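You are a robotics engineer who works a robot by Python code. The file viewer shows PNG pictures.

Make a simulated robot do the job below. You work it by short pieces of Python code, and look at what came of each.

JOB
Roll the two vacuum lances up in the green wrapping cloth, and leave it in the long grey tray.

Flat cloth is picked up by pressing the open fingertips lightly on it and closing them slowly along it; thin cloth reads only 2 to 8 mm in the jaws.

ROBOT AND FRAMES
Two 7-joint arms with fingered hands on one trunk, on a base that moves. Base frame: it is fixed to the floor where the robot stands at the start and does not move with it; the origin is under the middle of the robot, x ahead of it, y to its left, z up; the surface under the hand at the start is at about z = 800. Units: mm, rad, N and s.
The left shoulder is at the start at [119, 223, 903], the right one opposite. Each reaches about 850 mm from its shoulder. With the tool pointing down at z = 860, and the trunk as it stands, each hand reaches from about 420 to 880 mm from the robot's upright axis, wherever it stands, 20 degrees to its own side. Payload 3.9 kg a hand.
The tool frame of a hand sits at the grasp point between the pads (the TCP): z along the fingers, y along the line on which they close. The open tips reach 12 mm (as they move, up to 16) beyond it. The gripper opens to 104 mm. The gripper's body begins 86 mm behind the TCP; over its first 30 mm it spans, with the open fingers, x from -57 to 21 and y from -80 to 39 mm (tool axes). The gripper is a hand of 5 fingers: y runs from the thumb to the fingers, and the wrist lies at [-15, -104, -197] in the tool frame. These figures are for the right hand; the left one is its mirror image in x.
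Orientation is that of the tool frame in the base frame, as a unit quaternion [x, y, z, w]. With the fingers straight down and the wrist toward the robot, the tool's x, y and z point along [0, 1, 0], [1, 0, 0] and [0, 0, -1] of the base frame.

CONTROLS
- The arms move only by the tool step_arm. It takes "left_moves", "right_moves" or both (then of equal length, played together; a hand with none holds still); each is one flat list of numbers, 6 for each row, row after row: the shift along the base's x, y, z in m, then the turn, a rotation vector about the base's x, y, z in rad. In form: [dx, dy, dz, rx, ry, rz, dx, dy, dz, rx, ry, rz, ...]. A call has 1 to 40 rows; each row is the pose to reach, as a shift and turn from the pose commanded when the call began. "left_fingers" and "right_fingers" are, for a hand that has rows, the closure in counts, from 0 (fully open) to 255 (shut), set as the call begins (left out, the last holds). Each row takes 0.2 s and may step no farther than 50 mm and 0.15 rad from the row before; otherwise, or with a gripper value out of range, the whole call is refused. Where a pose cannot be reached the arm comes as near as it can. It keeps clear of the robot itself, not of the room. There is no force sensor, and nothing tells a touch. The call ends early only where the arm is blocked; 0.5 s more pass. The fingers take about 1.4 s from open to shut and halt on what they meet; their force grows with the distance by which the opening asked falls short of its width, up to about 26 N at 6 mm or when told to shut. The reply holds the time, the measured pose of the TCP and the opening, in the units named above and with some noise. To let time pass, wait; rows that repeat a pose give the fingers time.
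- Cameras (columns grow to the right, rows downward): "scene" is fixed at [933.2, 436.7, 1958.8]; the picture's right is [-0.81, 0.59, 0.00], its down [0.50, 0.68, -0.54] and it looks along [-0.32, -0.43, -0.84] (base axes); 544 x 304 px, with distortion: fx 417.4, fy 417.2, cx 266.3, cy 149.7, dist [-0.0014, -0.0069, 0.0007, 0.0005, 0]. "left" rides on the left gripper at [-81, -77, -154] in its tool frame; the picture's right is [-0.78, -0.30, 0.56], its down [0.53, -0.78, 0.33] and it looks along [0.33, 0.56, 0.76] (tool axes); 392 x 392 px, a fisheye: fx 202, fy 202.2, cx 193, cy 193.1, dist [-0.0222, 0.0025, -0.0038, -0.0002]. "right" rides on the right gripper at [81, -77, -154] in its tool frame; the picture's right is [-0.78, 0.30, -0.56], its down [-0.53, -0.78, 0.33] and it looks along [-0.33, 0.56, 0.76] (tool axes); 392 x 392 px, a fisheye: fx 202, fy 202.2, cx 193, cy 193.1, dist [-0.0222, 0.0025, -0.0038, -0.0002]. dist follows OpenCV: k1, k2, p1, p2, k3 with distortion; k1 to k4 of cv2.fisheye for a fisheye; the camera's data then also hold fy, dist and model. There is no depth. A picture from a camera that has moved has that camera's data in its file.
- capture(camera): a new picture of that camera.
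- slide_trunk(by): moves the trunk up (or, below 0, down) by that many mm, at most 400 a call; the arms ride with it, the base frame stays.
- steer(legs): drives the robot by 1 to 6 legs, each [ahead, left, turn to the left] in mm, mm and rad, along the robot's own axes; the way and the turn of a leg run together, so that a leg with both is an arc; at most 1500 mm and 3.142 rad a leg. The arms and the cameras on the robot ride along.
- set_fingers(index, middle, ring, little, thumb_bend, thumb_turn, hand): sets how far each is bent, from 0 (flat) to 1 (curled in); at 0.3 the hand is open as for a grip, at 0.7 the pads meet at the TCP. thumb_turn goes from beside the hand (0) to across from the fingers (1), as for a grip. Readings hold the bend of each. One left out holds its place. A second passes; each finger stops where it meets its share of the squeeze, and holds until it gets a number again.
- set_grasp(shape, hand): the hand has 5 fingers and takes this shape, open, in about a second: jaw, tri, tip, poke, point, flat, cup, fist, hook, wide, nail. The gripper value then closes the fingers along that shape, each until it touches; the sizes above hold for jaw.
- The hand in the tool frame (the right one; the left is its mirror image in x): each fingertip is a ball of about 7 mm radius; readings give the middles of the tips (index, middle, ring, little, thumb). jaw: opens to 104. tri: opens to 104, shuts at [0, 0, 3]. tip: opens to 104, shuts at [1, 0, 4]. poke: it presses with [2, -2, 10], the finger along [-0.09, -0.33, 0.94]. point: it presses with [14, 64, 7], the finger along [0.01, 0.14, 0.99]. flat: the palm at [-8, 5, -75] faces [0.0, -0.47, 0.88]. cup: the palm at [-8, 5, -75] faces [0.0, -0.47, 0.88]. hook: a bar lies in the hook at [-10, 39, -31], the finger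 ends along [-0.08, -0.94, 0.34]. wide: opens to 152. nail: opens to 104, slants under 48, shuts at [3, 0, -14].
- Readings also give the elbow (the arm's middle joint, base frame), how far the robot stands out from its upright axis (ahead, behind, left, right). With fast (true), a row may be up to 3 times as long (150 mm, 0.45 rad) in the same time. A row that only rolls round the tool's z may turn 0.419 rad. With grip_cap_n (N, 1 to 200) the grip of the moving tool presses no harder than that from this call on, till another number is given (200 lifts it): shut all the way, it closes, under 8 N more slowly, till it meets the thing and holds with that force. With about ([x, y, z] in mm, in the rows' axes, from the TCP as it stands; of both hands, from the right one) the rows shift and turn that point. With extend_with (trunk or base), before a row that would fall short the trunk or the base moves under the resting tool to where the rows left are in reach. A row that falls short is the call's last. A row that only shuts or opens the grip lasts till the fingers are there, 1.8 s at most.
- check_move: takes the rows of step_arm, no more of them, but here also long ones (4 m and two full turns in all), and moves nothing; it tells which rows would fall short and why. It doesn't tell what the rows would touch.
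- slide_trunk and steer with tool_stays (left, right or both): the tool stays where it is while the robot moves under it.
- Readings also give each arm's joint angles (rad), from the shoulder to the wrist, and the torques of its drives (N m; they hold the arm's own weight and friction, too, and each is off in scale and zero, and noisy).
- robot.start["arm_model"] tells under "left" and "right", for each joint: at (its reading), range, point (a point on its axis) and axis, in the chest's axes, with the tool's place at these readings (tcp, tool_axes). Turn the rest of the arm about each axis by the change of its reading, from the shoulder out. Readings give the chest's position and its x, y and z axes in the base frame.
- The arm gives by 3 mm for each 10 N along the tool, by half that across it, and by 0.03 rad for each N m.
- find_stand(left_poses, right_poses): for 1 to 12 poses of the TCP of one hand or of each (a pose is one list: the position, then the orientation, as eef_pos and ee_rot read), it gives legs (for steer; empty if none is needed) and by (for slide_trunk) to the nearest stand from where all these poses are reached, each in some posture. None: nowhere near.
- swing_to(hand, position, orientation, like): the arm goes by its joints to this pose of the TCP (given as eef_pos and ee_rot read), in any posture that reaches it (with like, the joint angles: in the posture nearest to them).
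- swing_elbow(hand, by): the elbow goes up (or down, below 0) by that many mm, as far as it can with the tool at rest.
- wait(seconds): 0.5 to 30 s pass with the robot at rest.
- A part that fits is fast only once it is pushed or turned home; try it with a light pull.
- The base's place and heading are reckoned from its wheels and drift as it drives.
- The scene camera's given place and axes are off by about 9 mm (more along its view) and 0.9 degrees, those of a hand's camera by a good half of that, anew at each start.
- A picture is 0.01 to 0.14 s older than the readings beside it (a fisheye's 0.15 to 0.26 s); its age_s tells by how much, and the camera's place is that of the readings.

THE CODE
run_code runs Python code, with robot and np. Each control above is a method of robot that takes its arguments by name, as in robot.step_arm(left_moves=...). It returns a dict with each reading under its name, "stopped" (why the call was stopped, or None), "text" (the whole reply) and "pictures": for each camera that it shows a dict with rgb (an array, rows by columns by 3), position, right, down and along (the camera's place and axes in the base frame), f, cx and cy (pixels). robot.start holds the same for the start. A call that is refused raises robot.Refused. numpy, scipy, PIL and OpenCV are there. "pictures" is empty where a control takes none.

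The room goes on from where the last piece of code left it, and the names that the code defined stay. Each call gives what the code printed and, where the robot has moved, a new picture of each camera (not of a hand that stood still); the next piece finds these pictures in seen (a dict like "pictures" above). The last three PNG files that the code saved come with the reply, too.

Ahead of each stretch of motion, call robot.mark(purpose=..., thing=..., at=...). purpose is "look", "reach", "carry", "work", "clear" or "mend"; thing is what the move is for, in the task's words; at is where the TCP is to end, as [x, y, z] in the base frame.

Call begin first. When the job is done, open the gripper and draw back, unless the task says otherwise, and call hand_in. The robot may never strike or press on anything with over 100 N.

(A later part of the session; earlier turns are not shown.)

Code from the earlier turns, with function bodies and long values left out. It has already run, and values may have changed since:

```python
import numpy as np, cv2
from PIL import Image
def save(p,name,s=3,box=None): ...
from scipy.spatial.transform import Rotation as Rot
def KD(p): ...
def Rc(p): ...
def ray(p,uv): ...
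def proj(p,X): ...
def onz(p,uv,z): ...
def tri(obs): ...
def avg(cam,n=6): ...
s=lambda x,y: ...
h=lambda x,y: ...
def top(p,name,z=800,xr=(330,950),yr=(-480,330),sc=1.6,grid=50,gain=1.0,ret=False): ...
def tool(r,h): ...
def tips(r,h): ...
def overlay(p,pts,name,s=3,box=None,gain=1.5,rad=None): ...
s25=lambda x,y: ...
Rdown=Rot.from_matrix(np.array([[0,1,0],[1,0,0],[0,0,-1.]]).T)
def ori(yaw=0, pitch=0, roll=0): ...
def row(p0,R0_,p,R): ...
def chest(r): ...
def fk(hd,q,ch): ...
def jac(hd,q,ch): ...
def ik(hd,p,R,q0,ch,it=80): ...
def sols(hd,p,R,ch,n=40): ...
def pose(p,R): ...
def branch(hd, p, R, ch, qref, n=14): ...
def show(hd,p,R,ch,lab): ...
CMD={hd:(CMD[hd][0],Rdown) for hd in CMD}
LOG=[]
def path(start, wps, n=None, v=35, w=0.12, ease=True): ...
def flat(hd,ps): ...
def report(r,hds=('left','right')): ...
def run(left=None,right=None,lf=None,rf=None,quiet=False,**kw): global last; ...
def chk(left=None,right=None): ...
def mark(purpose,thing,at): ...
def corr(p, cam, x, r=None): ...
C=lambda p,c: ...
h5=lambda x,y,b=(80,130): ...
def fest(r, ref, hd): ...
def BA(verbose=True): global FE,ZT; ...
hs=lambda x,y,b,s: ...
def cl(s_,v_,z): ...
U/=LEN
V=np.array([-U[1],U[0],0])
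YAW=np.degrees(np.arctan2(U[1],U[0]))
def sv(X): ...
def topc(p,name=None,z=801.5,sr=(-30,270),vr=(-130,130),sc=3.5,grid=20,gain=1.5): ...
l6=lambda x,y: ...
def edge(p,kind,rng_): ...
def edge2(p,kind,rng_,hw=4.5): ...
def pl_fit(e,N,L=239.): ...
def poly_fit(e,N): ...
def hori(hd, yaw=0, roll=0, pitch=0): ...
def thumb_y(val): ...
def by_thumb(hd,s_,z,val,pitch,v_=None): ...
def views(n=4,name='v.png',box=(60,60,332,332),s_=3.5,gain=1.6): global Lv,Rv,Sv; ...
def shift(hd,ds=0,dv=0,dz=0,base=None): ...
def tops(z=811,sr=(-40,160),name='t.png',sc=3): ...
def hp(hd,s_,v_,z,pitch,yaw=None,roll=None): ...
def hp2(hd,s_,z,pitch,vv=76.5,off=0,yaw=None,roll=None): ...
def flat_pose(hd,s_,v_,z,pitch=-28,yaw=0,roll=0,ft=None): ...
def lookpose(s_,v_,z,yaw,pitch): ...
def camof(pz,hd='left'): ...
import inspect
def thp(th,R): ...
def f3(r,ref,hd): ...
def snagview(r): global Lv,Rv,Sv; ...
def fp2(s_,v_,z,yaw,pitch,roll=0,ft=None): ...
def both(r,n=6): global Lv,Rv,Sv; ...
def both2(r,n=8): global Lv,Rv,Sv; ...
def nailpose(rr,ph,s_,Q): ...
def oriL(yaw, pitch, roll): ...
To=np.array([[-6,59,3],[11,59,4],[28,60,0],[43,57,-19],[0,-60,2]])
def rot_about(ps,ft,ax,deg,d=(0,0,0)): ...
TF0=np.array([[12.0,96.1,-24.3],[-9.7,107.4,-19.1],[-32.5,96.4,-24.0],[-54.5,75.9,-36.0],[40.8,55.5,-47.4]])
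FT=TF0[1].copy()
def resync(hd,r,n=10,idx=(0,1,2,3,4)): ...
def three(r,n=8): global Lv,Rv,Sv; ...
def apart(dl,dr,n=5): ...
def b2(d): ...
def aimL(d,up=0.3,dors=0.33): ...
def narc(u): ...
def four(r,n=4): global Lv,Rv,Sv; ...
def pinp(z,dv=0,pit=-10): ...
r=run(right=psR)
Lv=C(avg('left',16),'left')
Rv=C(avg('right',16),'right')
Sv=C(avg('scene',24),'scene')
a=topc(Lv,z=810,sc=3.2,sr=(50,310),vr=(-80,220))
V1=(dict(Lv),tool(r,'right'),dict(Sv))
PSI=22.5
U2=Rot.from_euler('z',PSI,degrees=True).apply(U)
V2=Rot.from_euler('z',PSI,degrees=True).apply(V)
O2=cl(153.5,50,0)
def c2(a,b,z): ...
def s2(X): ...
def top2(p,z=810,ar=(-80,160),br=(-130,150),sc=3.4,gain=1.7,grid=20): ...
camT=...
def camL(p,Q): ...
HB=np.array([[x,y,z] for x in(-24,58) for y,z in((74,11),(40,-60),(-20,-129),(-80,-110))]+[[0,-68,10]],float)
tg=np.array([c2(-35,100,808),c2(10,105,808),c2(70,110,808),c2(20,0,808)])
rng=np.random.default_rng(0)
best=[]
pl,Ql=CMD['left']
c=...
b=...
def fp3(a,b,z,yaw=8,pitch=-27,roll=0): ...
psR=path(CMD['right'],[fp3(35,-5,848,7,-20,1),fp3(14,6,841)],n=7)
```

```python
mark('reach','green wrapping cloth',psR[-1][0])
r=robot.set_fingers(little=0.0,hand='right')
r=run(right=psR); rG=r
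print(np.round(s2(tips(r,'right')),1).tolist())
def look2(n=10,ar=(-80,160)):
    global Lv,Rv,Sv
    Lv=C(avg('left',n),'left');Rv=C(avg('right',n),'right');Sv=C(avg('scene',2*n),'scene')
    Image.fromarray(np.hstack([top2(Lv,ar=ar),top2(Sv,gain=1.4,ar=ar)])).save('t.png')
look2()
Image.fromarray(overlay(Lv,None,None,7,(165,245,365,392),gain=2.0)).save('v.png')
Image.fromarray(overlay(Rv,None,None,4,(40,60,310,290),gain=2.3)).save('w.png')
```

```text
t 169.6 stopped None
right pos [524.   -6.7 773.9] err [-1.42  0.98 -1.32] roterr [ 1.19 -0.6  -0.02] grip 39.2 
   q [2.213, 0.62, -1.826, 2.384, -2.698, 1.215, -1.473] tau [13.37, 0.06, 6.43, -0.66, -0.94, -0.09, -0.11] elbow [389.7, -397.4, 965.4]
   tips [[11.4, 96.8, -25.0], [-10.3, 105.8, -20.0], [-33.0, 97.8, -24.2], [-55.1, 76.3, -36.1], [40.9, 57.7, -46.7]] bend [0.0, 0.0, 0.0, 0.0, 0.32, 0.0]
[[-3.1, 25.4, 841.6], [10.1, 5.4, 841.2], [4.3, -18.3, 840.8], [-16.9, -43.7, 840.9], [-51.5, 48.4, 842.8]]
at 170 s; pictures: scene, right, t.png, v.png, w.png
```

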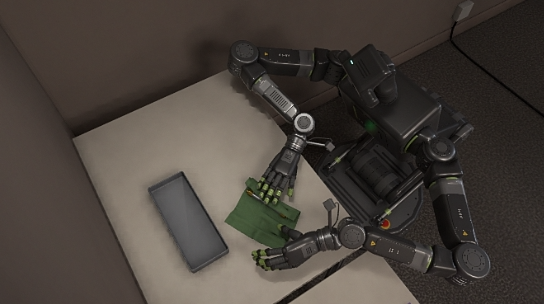

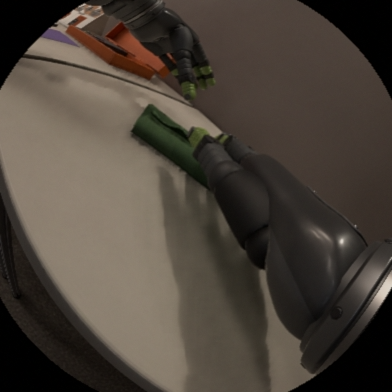

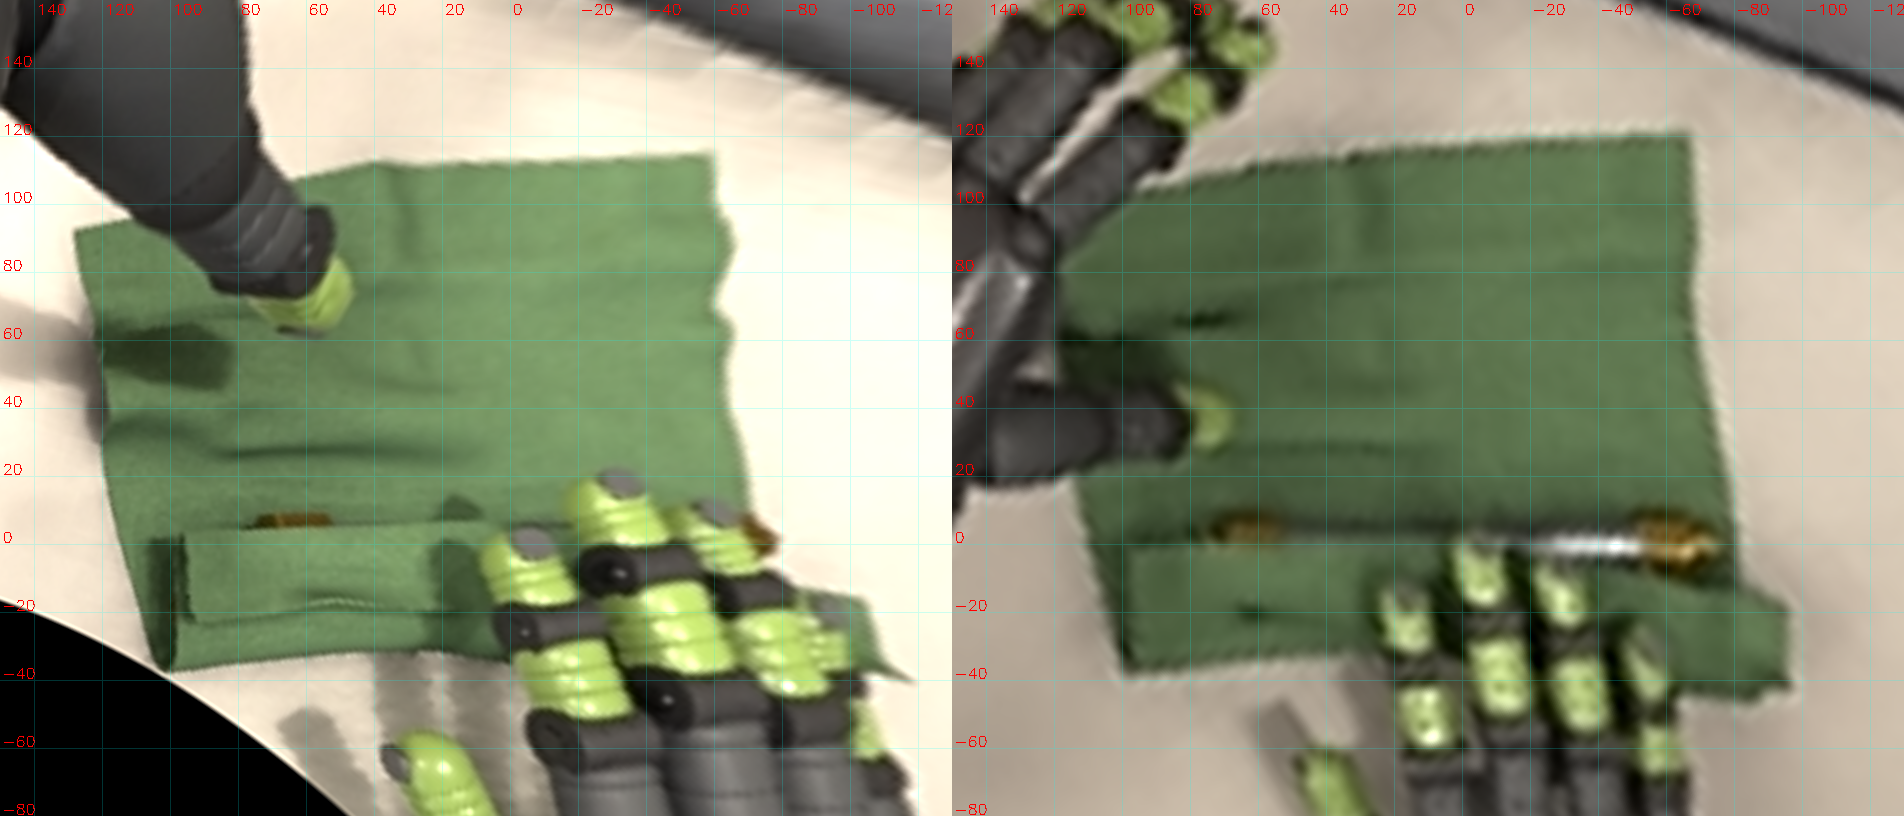

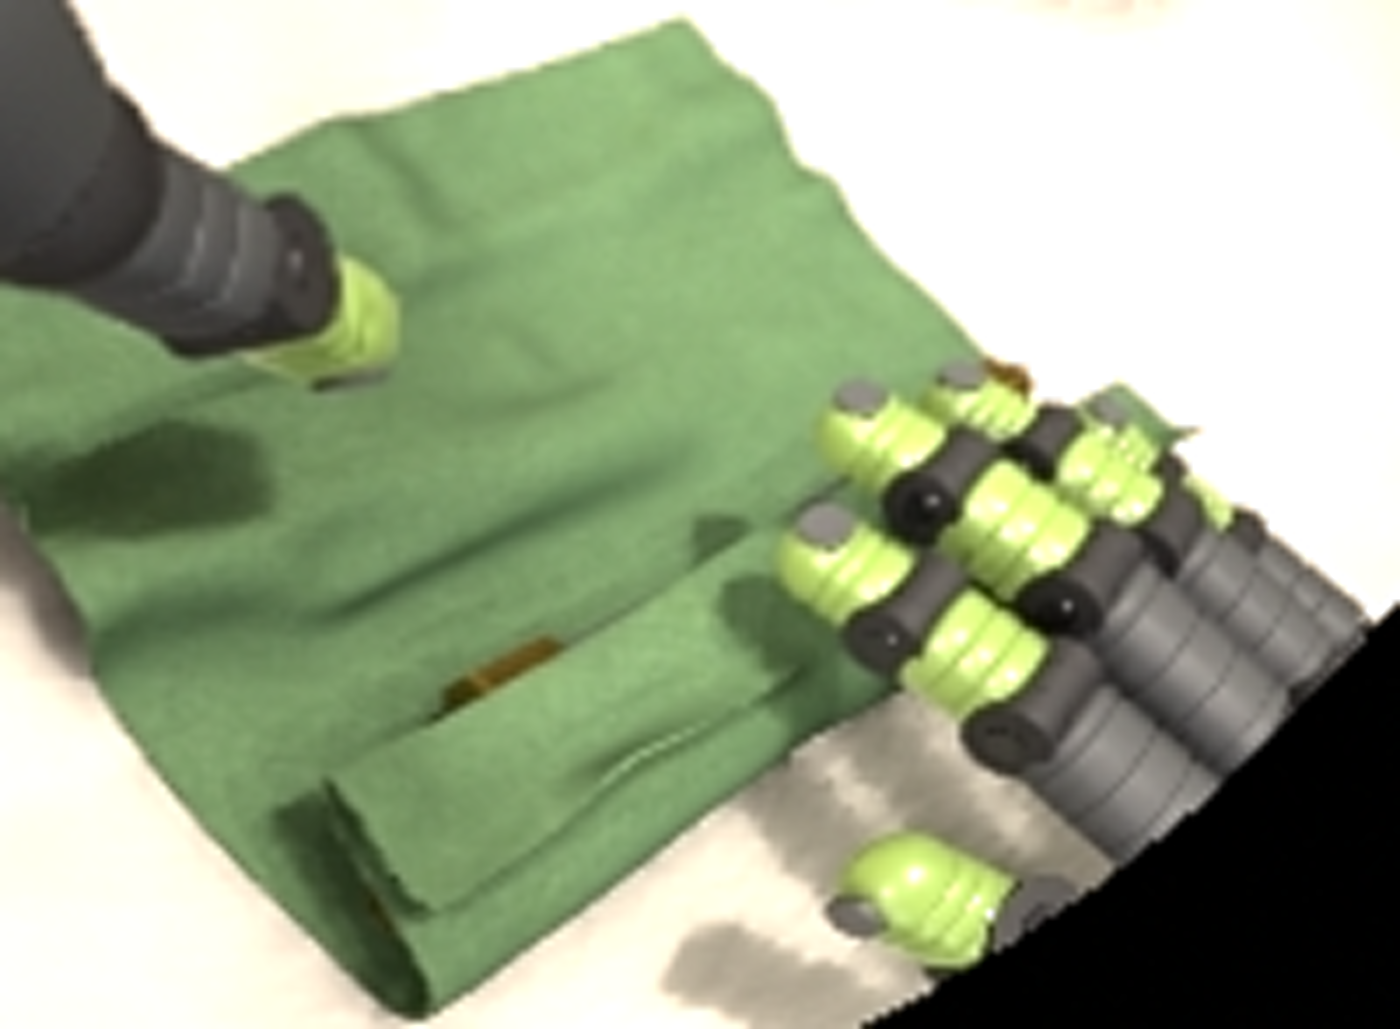

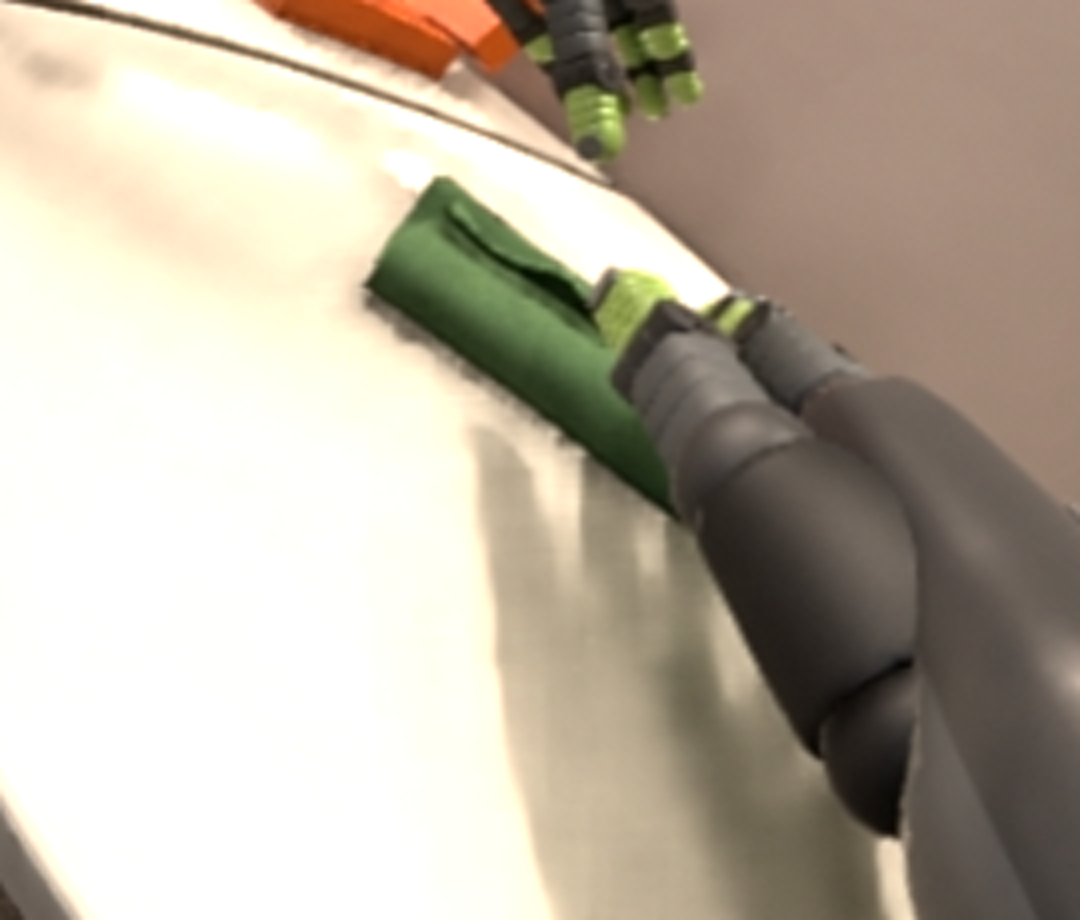

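```python
b0=(165,245)
for nm,px,zs in[('B glint',(376,910),(803,807,811)),('A left tip',(447,695),(815,819)),('A right tip',(1028,380),(811,815)),('rear L',(420,1018),(805,810)),('flap L front',(330,782),(820,824)),('hem L raw',(420,908),(824,)),('sheet L',(100,690),(801,)),('sheet L2',(240,860),(801,)),('flap R front',(1122,384),(820,)),('hem R raw',(1195,430),(824,))]:
    print(nm,[np.round(s2(onz(Lv,hs(*px,b0,7),z))).astype(int).tolist() for z in zs])
Image.fromarray(overlay(Lv,None,None,24,(200,350,240,392),gain=3.0)).save('v.png')
u=proj(Sv,c2(-15,-60,810)[None])[0].astype(int)
Image.fromarray(overlay(C(avg('scene',48),'scene'),None,None,24,(u[0]-20,u[1]-18,u[0]+22,u[1]+22),gain=1.6)).save('s.png')
# finger joints from two views of the left camera
def intool(cam,pose_,px,b0_,s_):
    p,Q=pose_; return Q.inv().apply(cam['position']-p),Q.inv().apply(ray(cam,hs(*px,b0_,s_)))
now=tool(r,'right')
for nm,p1,p2 in[('idx DIP',(952,316),(888,636)),('idx PIP',(1075,372),(1006,738)),('mid DIP',(962,212),(916,502)),('mid PIP',(1112,272),(1055,605))]:
    A=np.zeros((3,3));bb=np.zeros(3)
    for o,d in(intool(V1[0],V1[1],p1,(145,235),7),intool(Lv,now,p2,b0,7)):
        M=np.eye(3)-np.outer(d,d);A+=M;bb+=M@o
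    X=np.linalg.solve(A,bb); print(nm,np.round(X,1),'depth along palm normal',round(X@[0,-.47,.883]-FT@[0,-.47,.883],1),'back',round((FT-X)@[0,.883,.47],1))
```

```text
B glint [[-19, 97, 803], [-19, 98, 807], [-19, 100, 811]]
A left tip [[7, 76, 815], [7, 79, 819]]
A right tip [[-1, -76, 811], [-1, -71, 815]]
rear L [[-38, 100, 805], [-37, 102, 810]]
flap L front [[2, 100, 820], [2, 102, 824]]
hem L raw [[-20, 100, 824]]
sheet L [[29, 117, 801]]
sheet L2 [[-4, 110, 801]]
flap R front [[-16, -89, 820]]
hem R raw [[-37, -95, 824]]
idx DIP [ 16.5  83.6 -36.4] depth along palm normal -4.1 back 29.2
idx PIP [ 19.   64.8 -53.3] depth along palm normal -10.2 back 53.7
mid DIP [  0.3  97.9 -36.3] depth along palm normal -10.7 back 16.5
mid PIP [ -3.3  73.7 -53. ] depth along palm normal -14.1 back 45.7
at 170 s; pictures: v.png, s.png
```

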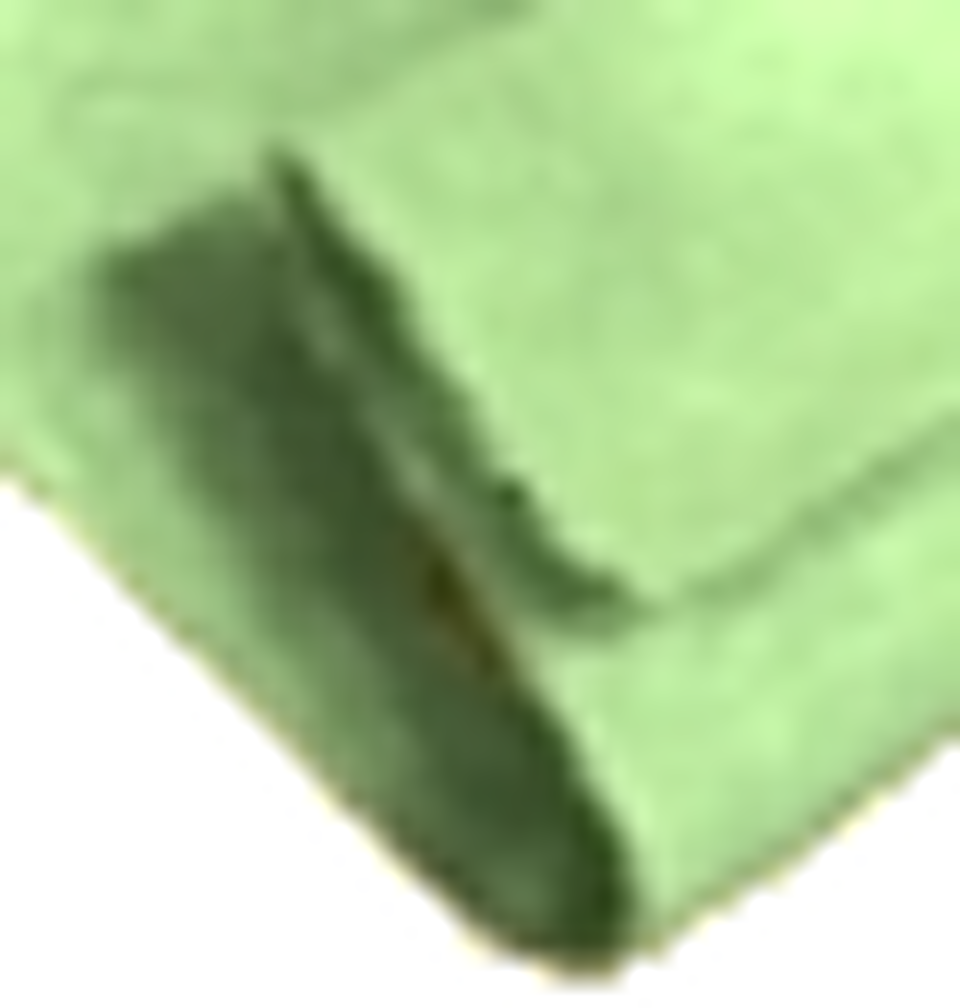

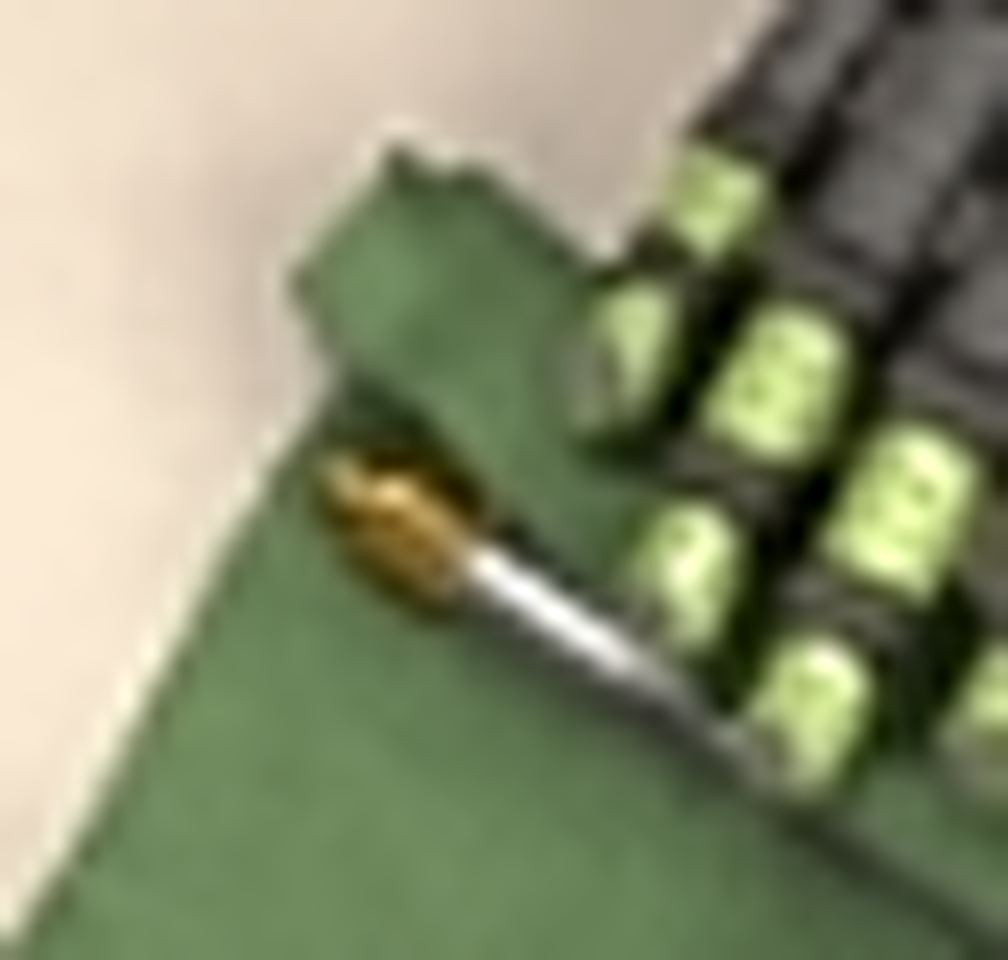

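```python
nn=np.array([0,-.47,.883]); ff=np.array([0,.883,.47])
for nm,p1,p2,x in[('idx tip',(880,285),(818,560),12),('idx DIP',(952,316),(888,636),18.8),('idx PIP',(1075,372),(1006,738),18.5),('mid tip',(905,205),(852,432),-9.7),('mid DIP',(962,212),(916,502),-2.5),('mid PIP',(1112,272),(1055,605),-1.5)]:
    out=[]
    for o,d in(intool(V1[0],V1[1],p1,(145,235),7),intool(Lv,now,p2,b0,7)):
        X=o+d*(x-o[0])/d[0]; out.append((round((X-FT)@nn,1),round((FT-X)@ff,1),np.round(d,2).tolist()))
    print(nm,out)
Image.fromarray(overlay(V1[0],None,None,12,(255,245,365,335),gain=2.2)).save('v.png')
```

```text
idx tip [(np.float64(1.0), np.float64(13.4), [-0.77, 0.04, 0.64]), (np.float64(2.6), np.float64(12.8), [-0.68, -0.44, 0.59])]
idx DIP [(np.float64(-6.5), np.float64(30.5), [-0.79, -0.01, 0.61]), (np.float64(-5.4), np.float64(28.4), [-0.67, -0.5, 0.55])]
idx PIP [(np.float64(-10.1), np.float64(53.7), [-0.82, -0.09, 0.57]), (np.float64(-9.3), np.float64(53.9), [-0.66, -0.59, 0.47])]
mid tip [(np.float64(-1.4), np.float64(2.4), [-0.8, 0.08, 0.6]), (np.float64(1.1), np.float64(1.0), [-0.73, -0.37, 0.58])]
mid DIP [(np.float64(-10.8), np.float64(16.5), [-0.81, 0.05, 0.58]), (np.float64(-6.1), np.float64(16.5), [-0.73, -0.43, 0.54])]
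mid PIP [(np.float64(-16.5), np.float64(46.8), [-0.85, -0.05, 0.53]), (np.float64(-14.1), np.float64(44.8), [-0.72, -0.52, 0.45])]
at 170 s; pictures: v.png
```

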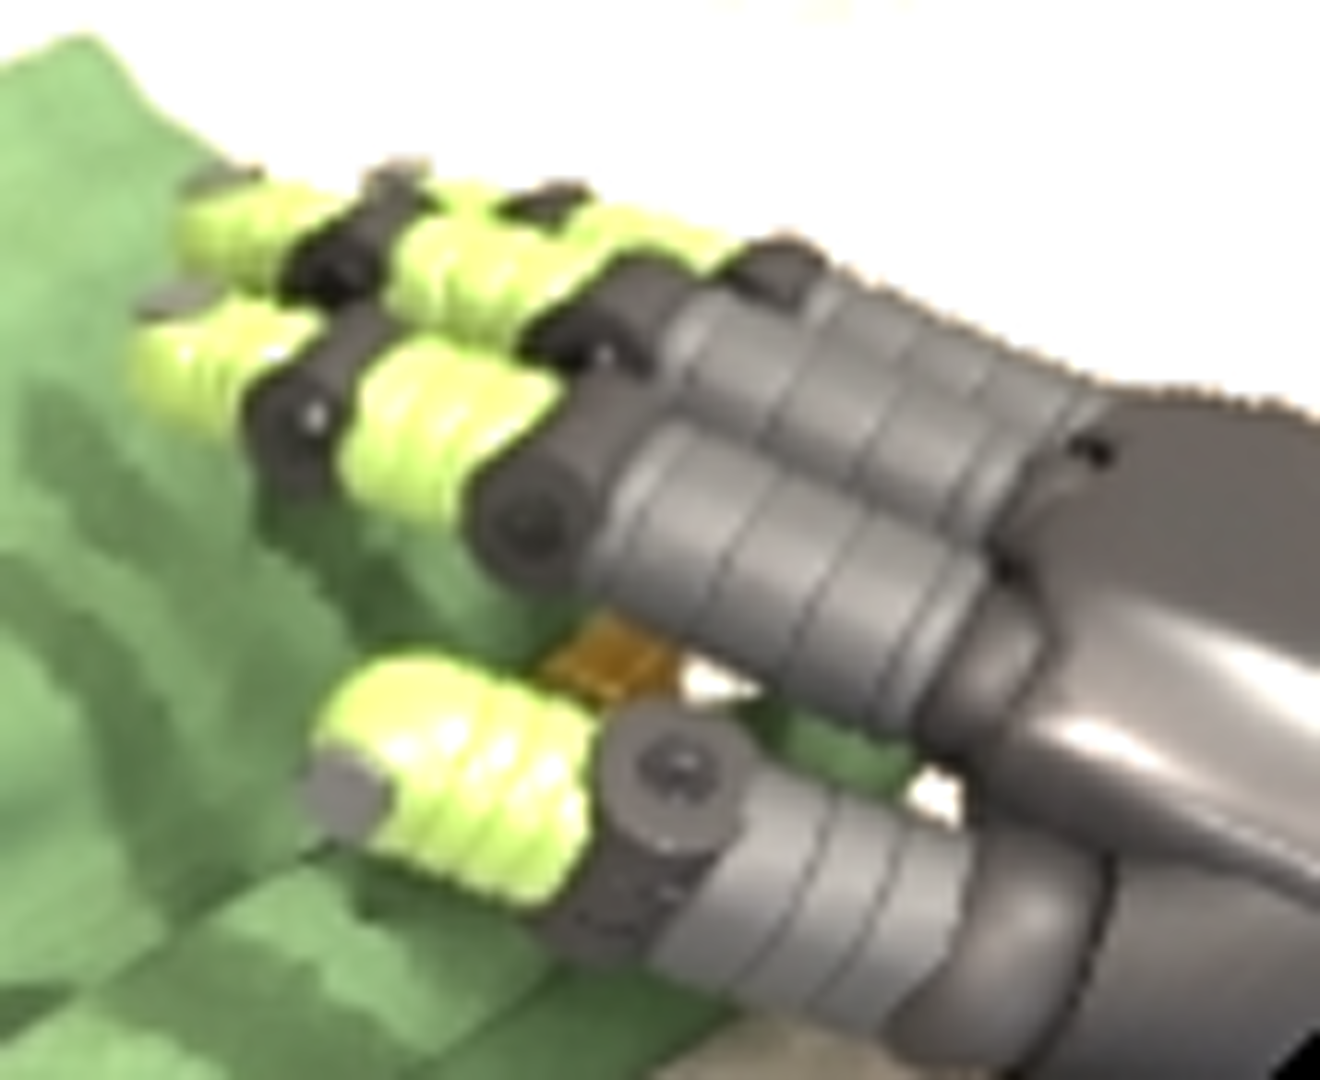

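```python
for nm,pt,pb,x in[('distal',(235,297),(200,430),11.7),('middle',(450,340),(405,520),10.8),('prox far',(665,427),(598,595),9.5),('prox near',(985,572),(905,737),8),('thumb tip',(440,652),(385,850),40.5),('thumb prox',(860,800),(790,1010),38)]:
    o,d1=intool(V1[0],V1[1],pt,(255,245),12); o,d2=intool(V1[0],V1[1],pb,(255,245),12)
    d=d1+d2; d/=np.linalg.norm(d); t=(x-o[0])/d[0]; X=o+d*t; rad=t*np.linalg.norm(d1-d2)/2
    print(nm,'back',round((FT-X)@ff,1),'centre',round((X-FT)@nn,1),'r',round(rad,1),'underside',round((X-FT)@nn+rad,1))
```

```text
distal back 16.0 centre -1.2 r 6.8 underside 5.6
middle back 39.1 centre -7.4 r 8.7 underside 1.3
prox far back 61.0 centre -10.8 r 8.0 underside -2.8
prox near back 94.9 centre -14.1 r 7.7 underside -6.3
thumb tip back 60.4 centre 0.2 r 8.6 underside 8.8
thumb prox back 98.9 centre -8.0 r 8.7 underside 0.7
at 170 s; pictures: none, as the robot has not moved
```

```python
HB=np.vstack([To+[0,0,8],[[x,y,z] for x in(-24,58) for y,z in((60,-40),(30,-90),(-20,-129))],[[0,-80,-90]]])
tg=np.array([c2(-35,100,808),c2(10,105,808),c2(90,110,808),c2(25,0,808)])
best=[]; pl,Ql=CMD['left']
for yaw_ in range(-75,-9,10):
  for pit_ in range(-40,1,10):
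    for roll_ in range(-20,61,10):
      Q=oriL(PSI+yaw_,pit_,roll_); turn=np.degrees((Q*Ql.inv()).magnitude())
      for a_ in(-20,10,40):
        for b_ in(220,250,280):
          for z_ in(875,895,915,935):
            cpos=c2(a_,b_,z_); p=cpos-Q.apply(camT['pos']); H=p+Q.apply(HB); h2=s2(H); w=p+Q.apply([15,-104,-197])
            if H[:,2].min()<830 or w[2]<890 or np.any((h2[:,1]<140)&(h2[:,2]<870)): continue
            c=camL(p,Q); uv=proj(c,tg); rad=np.linalg.norm(uv-193,axis=1)
            if rad.max()>188 or not np.all((uv[:,0]>240)|(uv[:,1]>315)): continue
            d=cpos-tg[1]; ang=np.degrees(np.arccos(d@V2/np.linalg.norm(d)))
            best.append((ang+0.1*np.linalg.norm(d)+0.1*turn+0.02*np.linalg.norm(p-pl),ang,np.linalg.norm(d),turn,yaw_,pit_,roll_,p,Q))
best.sort(key=lambda x:x[0]); print(len(best))
for b in best[:10]:
    p,Q=b[7:]; q,e,pts=ik('left',p,Q,r['left_joint angles'],chest(r))
    print(np.round(b[:7]),'tcp',np.round(s2(p)),'cam',np.round(s2(camL(p,Q)['position'])),'q',np.round(q,2),round(e,1),np.round(pts[[3,5]]).tolist())
```

```text
0
at 170 s; pictures: none, as the robot has not moved
```

```python
p,Q=CMD['left']; print(proj(camL(p,Q),tg),proj(Lv,tg))
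for yaw_,pit_,roll_ in[(-55,-20,20),(-75,-30,0),(-35,-20,30)]:
    Q=oriL(PSI+yaw_,pit_,roll_); cpos=c2(10,250,905); p=cpos-Q.apply(camT['pos']); H=p+Q.apply(HB); h2=s2(H); w=p+Q.apply([15,-104,-197])
    print(np.round(s2(p)),H[:,2].min(),np.round(w),h2[:,1].min(),np.round(proj(camL(p,Q),tg)).tolist())
```

```text
[[226.77 388.29]
 [202.35 354.71]
 [167.83 290.99]
 [269.63 308.53]] [[224.33 387.58]
 [199.79 353.5 ]
 [165.49 289.31]
 [268.23 307.35]]
[105. 155. 761.] 731.2244060188632 [571. 352. 894.] 101.68320368520425 [[343.0, 155.0], [295.0, 159.0], [206.0, 165.0], [279.0, 113.0]]
[128. 131. 802.] 763.3089442473197 [589. 342. 921.] 74.40148107577026 [[345.0, 137.0], [303.0, 162.0], [224.0, 201.0], [272.0, 125.0]]
[114. 167. 759.] 730.7619202337246 [540. 357. 877.] 124.80600077950572 [[373.0, 200.0], [327.0, 188.0], [241.0, 167.0], [325.0, 139.0]]
at 170 s; pictures: none, as the robot has not moved
```

```python
best=[]
for yaw_ in range(-75,16,10):
  for pit_ in range(-40,1,10):
    for roll_ in range(10,81,10):
      Q=oriL(PSI+yaw_,pit_,roll_); turn=np.degrees((Q*Ql.inv()).magnitude())
      for a_ in(-20,10,40):
        for b_ in(240,270,300,330):
          for z_ in(940,955,970,985,1000):
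            cpos=c2(a_,b_,z_); p=cpos-Q.apply(camT['pos']); H=p+Q.apply(HB); h2=s2(H); w=p+Q.apply([15,-104,-197])
            if H[:,2].min()<828 or w[2]<900 or np.any((h2[:,1]<140)&(h2[:,2]<870)): continue
            c=camL(p,Q); uv=proj(c,tg); rad=np.linalg.norm(uv-193,axis=1)
            if rad.max()>185 or not np.all((uv[:,0]>238)|(uv[:,1]>315)): continue
            d=cpos-tg[1]; ang=np.degrees(np.arccos(d@V2/np.linalg.norm(d)))
            best.append((ang+0.13*np.linalg.norm(d)+0.1*turn+0.02*np.linalg.norm(p-pl),ang,np.linalg.norm(d),turn,yaw_,pit_,roll_,p,Q))
best.sort(key=lambda x:x[0]); print(len(best))
for b in best[:12]:
    p,Q=b[7:]; q,e,pts=ik('left',p,Q,r['left_joint angles'],chest(r))
    print(np.round(b[:7]),'tcp',np.round(s2(p)),'cam',np.round(s2(camL(p,Q)['position'])),'q',np.round(q,2),round(e,1),np.round(pts[[3,5]]).tolist(),np.round(proj(camL(p,Q),tg)).astype(int).tolist())
```

```text
364
[ 77.  36. 277.  33. -25. -40.  50.] tcp [130. 196. 889.] cam [ 10. 330. 970.] q [ 2.6   1.14 -2.38  1.68  0.76  0.44  1.62] 0.0 [[249.0, 516.0, 979.0], [528.0, 417.0, 910.0]] [[343, 295], [312, 289], [257, 274], [315, 253]]
[ 78.  36. 277.  39. -35. -40.  40.] tcp [127. 198. 882.] cam [ 10. 330. 970.] q [ 2.71  1.07 -2.52  1.64  0.67  0.52  1.64] 0.0 [[255.0, 506.0, 1002.0], [535.0, 422.0, 923.0]] [[348, 267], [317, 265], [260, 257], [315, 228]]
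[ 78.  36. 279.  33. -25. -40.  50.] tcp [100. 196. 889.] cam [-20. 330. 970.] q [ 2.63  1.22 -2.35  1.81  0.71  0.36  1.62] 0.0 [[227.0, 528.0, 967.0], [499.0, 408.0, 910.0]] [[323, 290], [291, 283], [238, 268], [300, 249]]
[ 78.  40. 254.  39. -35. -40.  40.] tcp [127. 168. 882.] cam [ 10. 300. 970.] q [ 2.7   0.98 -2.54  1.65  0.86  0.49  1.5 ] 0.0 [[273.0, 491.0, 1017.0], [544.0, 393.0, 923.0]] [[348, 281], [313, 279], [252, 269], [313, 236]]
[ 78.  36. 279.  40. -35. -40.  50.] tcp [135. 177. 889.] cam [ 40. 330. 970.] q [ 2.57  0.97 -2.47  1.48  0.76  0.72  1.7 ] 0.0 [[289.0, 488.0, 1000.0], [571.0, 421.0, 911.0]] [[336, 289], [306, 287], [248, 277], [301, 250]]
[ 78.  36. 279.  33. -25. -40.  40.] tcp [119. 221. 882.] cam [-20. 330. 970.] q [ 2.82  1.21 -2.56  1.82  0.78  0.26  1.5 ] 0.0 [[214.0, 527.0, 985.0], [489.0, 417.0, 923.0]] [[354, 270], [324, 265], [270, 252], [330, 229]]
[ 79.  36. 279.  39. -35. -40.  40.] tcp [ 97. 198. 882.] cam [-20. 330. 970.] q [ 2.78  1.15 -2.55  1.77  0.64  0.44  1.64] 0.0 [[231.0, 518.0, 996.0], [506.0, 413.0, 923.0]] [[328, 264], [296, 261], [241, 253], [299, 226]]
[ 79.  36. 277.  46. -45. -40.  30.] tcp [127. 200. 879.] cam [ 10. 330. 970.] q [ 2.74  1.03 -2.56  1.59  0.56  0.57  1.66] 0.0 [[259.0, 499.0, 1014.0], [543.0, 425.0, 937.0]] [[351, 241], [320, 243], [263, 243], [313, 207]]
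[ 79.  40. 255.  40. -35. -40.  50.] tcp [135. 147. 889.] cam [ 40. 300. 970.] q [ 2.52  0.93 -2.39  1.49  0.79  0.66  1.67] 0.0 [[303.0, 479.0, 998.0], [580.0, 392.0, 910.0]] [[337, 303], [304, 301], [240, 290], [300, 258]]
[ 79.  40. 255.  33. -25. -40.  40.] tcp [119. 191. 882.] cam [-20. 300. 970.] q [ 2.72  1.16 -2.45  1.84  1.03  0.2   1.26] 0.0 [[234.0, 520.0, 988.0], [499.0, 388.0, 923.0]] [[351, 285], [317, 279], [260, 263], [326, 237]]
[ 79.  38. 286.   8.  -5. -20.  60.] tcp [124. 221. 867.] cam [ 10. 330. 985.] q [ 2.19  1.34 -1.79  1.87  1.81 -0.15  0.77] 0.0 [[211.0, 539.0, 917.0], [483.0, 405.0, 911.0]] [[319, 325], [297, 305], [257, 267], [317, 272]]
[ 79.  40. 254.  46. -45. -40.  30.] tcp [127. 170. 879.] cam [ 10. 300. 970.] q [ 2.72  0.96 -2.55  1.61  0.68  0.53  1.58] 0.0 [[276.0, 486.0, 1024.0], [552.0, 396.0, 937.0]] [[353, 255], [319, 258], [256, 257], [312, 216]]
at 170 s; pictures: none, as the robot has not moved
```

```python
mark('reach','green wrapping cloth',CMD['right'][0])
r=robot.set_fingers(thumb_bend=0.0,hand='right'); last=r; LOG.append(r)
print(r['right_bend'],r['right_fingertips'],np.round(s2(tips(r,'right')),1).tolist())
t=np.array(r['right_fingertips'][4]); print('thumb back',(FT-t)@ff,'n',(t-FT)@nn,'x',t[0]-FT[0])
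Q=oriL(PSI-8,-20,54); pP=(c2(18,282,990)-Q.apply(camT['pos']),Q)
psL=path(CMD['left'],[pP],v=25); print(len(psL)); chk(left=psL)
q,e,pts=ik('left',*pP,r['left_joint angles'],chest(r)); print(np.round(q,2),np.round(pts[[3,5]]).tolist(),np.round(proj(camL(*pP),tg)).tolist(),np.round(s2(pP[0]+Q.apply(To))).tolist())
Image.fromarray(overlay(C(avg('left',4),'left'),None,None,6,(165,245,365,392),gain=2.0)).save('v.png')
```

```text
[0.0, 0.0, 0.0, 0.0, 0.08, 0.06] [[11.4, 96.8, -25.0], [-10.3, 105.8, -20.0], [-33.0, 97.8, -24.2], [-55.1, 76.3, -36.1], [103.7, -7.8, -71.1]] [[-2.8, 25.3, 841.7], [10.4, 5.3, 841.2], [4.6, -18.4, 840.9], [-16.7, -43.7, 841.0], [-128.5, 101.0, 834.6]]
thumb back 126.1616 n 8.228000000000005 x 113.4
5
every row is in reach
left fingertips at the last pose, as now bent (base frame): [[719.0, 229.0, 885.0], [723.0, 239.0, 872.0], [725.0, 252.0, 863.0], [718.0, 276.0, 860.0], [611.0, 215.0, 841.0]]
[ 2.15  1.23 -1.73  1.85  1.41 -0.25  1.13] [[246.0, 526.0, 922.0], [505.0, 369.0, 924.0]] [[320.0, 335.0], [295.0, 314.0], [250.0, 272.0], [321.0, 271.0]] [[184.0, 170.0, 886.0], [191.0, 178.0, 872.0], [197.0, 190.0, 862.0], [198.0, 215.0, 860.0], [76.0, 189.0, 841.0]]
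at 171 s; pictures: scene, right, v.png
```

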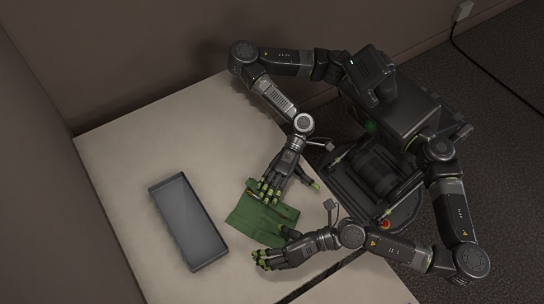

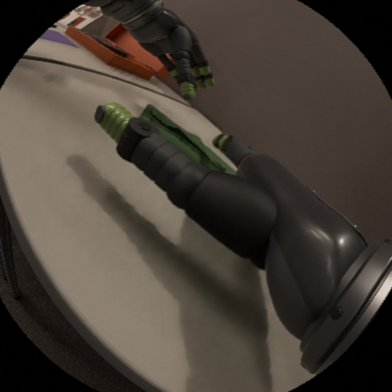

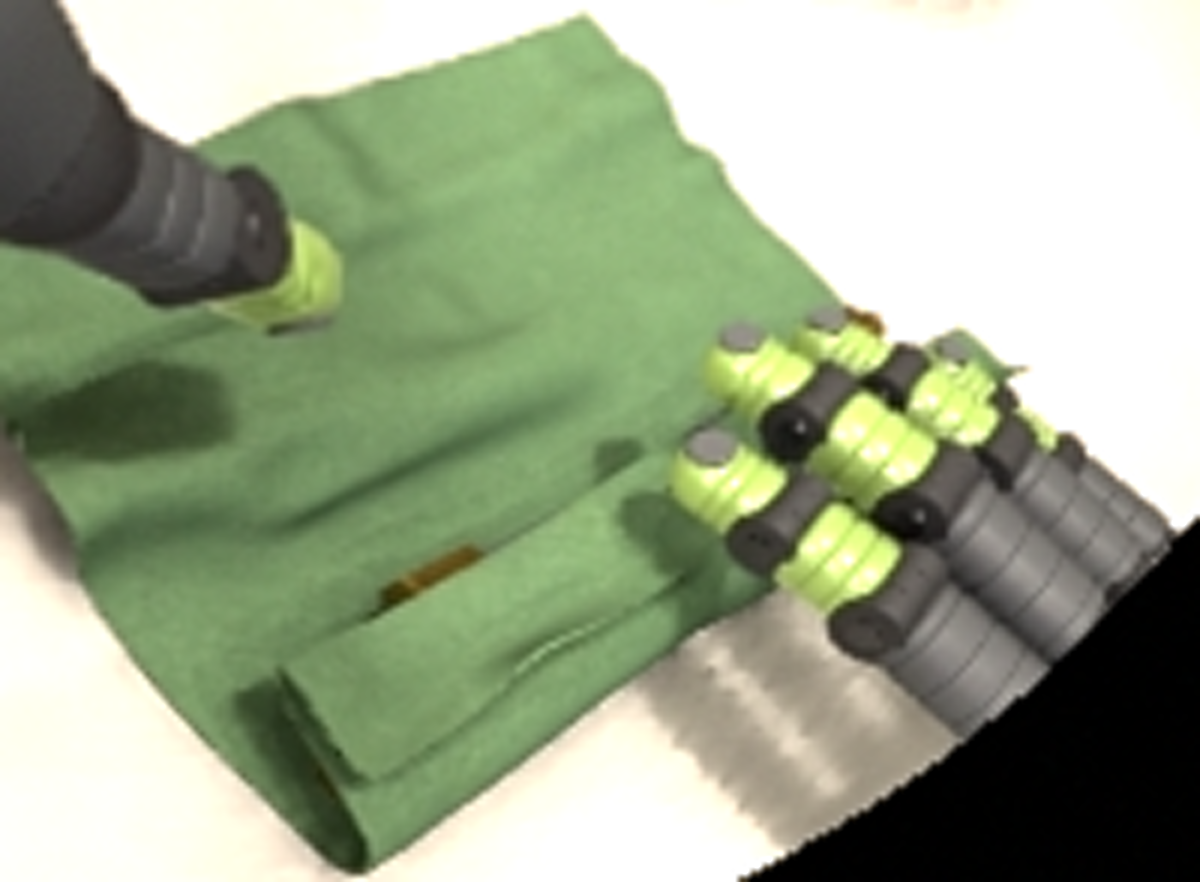

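```python
PIT=-25; BB=17
psR=[fp3(14,9,838,8,-26.5),fp3(14,13,833,8,-26),fp3(14,16,828,8,-25.3),fp3(14,BB,824,8,PIT),fp3(15,BB,822,8,PIT)]
psR+=[fp3(a,BB,z,8,PIT) for a,z in[(19,821.5),(26,821),(34,820.3),(42,819.6),(50,819.2),(56,819),(59,819)]]
psL=path(CMD['left'],[pP],n=9); psL+=[psL[-1]]*(len(psR)-9)
mark('work','green wrapping cloth',psR[-1][0])
r=run(left=psL,right=psR)
print('F',f3(r,rG,'right'),np.round(s2(tips(r,'right')),1).tolist())
def look3(n=8,ar=(-80,160),c=(0,70)):
    global Lv,Rv,Sv
    Lv=C(avg('left',n),'left');Rv=C(avg('right',n),'right');Sv=C(avg('scene',2*n),'scene')
    Image.fromarray(np.hstack([top2(Lv,ar=ar),top2(Sv,gain=1.4,ar=ar)])).save('t.png')
    u=proj(Lv,c2(c[0],c[1],810)[None])[0].astype(int); x0=min(u[0]-60,392-110); y0=min(u[1]-60,392-100)
    Image.fromarray(overlay(Lv,None,None,11,(x0,y0,x0+110,y0+100),gain=2.1)).save('v.png')
look3(c=(15,70))
```

```text
t 173.9 stopped None
left pos [664.4 225.  861.8] err [-1.16 -0.98 -0.81] roterr [ 0.29  0.36 -0.03] grip 101.8 
   q [2.147, 1.237, -1.702, 1.859, 1.401, -0.267, 1.134] tau [11.01, -1.92, 8.89, -0.71, -0.18, 1.18, -0.12] elbow [244.6, 524.3, 922.2]
   tips [[-6.7, 57.7, 3.6], [11.1, 59.3, 3.7], [27.4, 59.8, 0.1], [42.6, 56.7, -18.7], [0.0, -59.2, 2.3]] bend [0.31, 0.3, 0.3, 0.31, 0.3, 0.97]
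right pos [561.9  17.3 754.7] err [-0.98  1.71 -1.6 ] roterr [ 0.53 -0.85 -0.14] grip 168.5 
   q [2.185, 0.531, -1.845, 2.208, -2.679, 1.131, -1.51] tau [12.24, 0.23, 5.72, -0.7, -0.5, -0.1, 0.08] elbow [406.8, -371.8, 958.5]
   tips [[11.4, 96.8, -25.0], [-10.3, 105.8, -20.0], [-33.0, 97.8, -24.2], [-55.0, 77.7, -38.7], [106.8, -45.8, -89.0]] bend [0.0, 0.0, 0.0, 0.0, 0.0, 0.04]
F [0.2 0.  2.4] [[42.6, 37.7, 819.6], [55.8, 17.6, 819.0], [49.9, -6.1, 819.3], [28.8, -31.3, 823.4], [-125.2, 110.8, 814.8]]
at 174 s; pictures: scene, right, left, t.png, v.png
```

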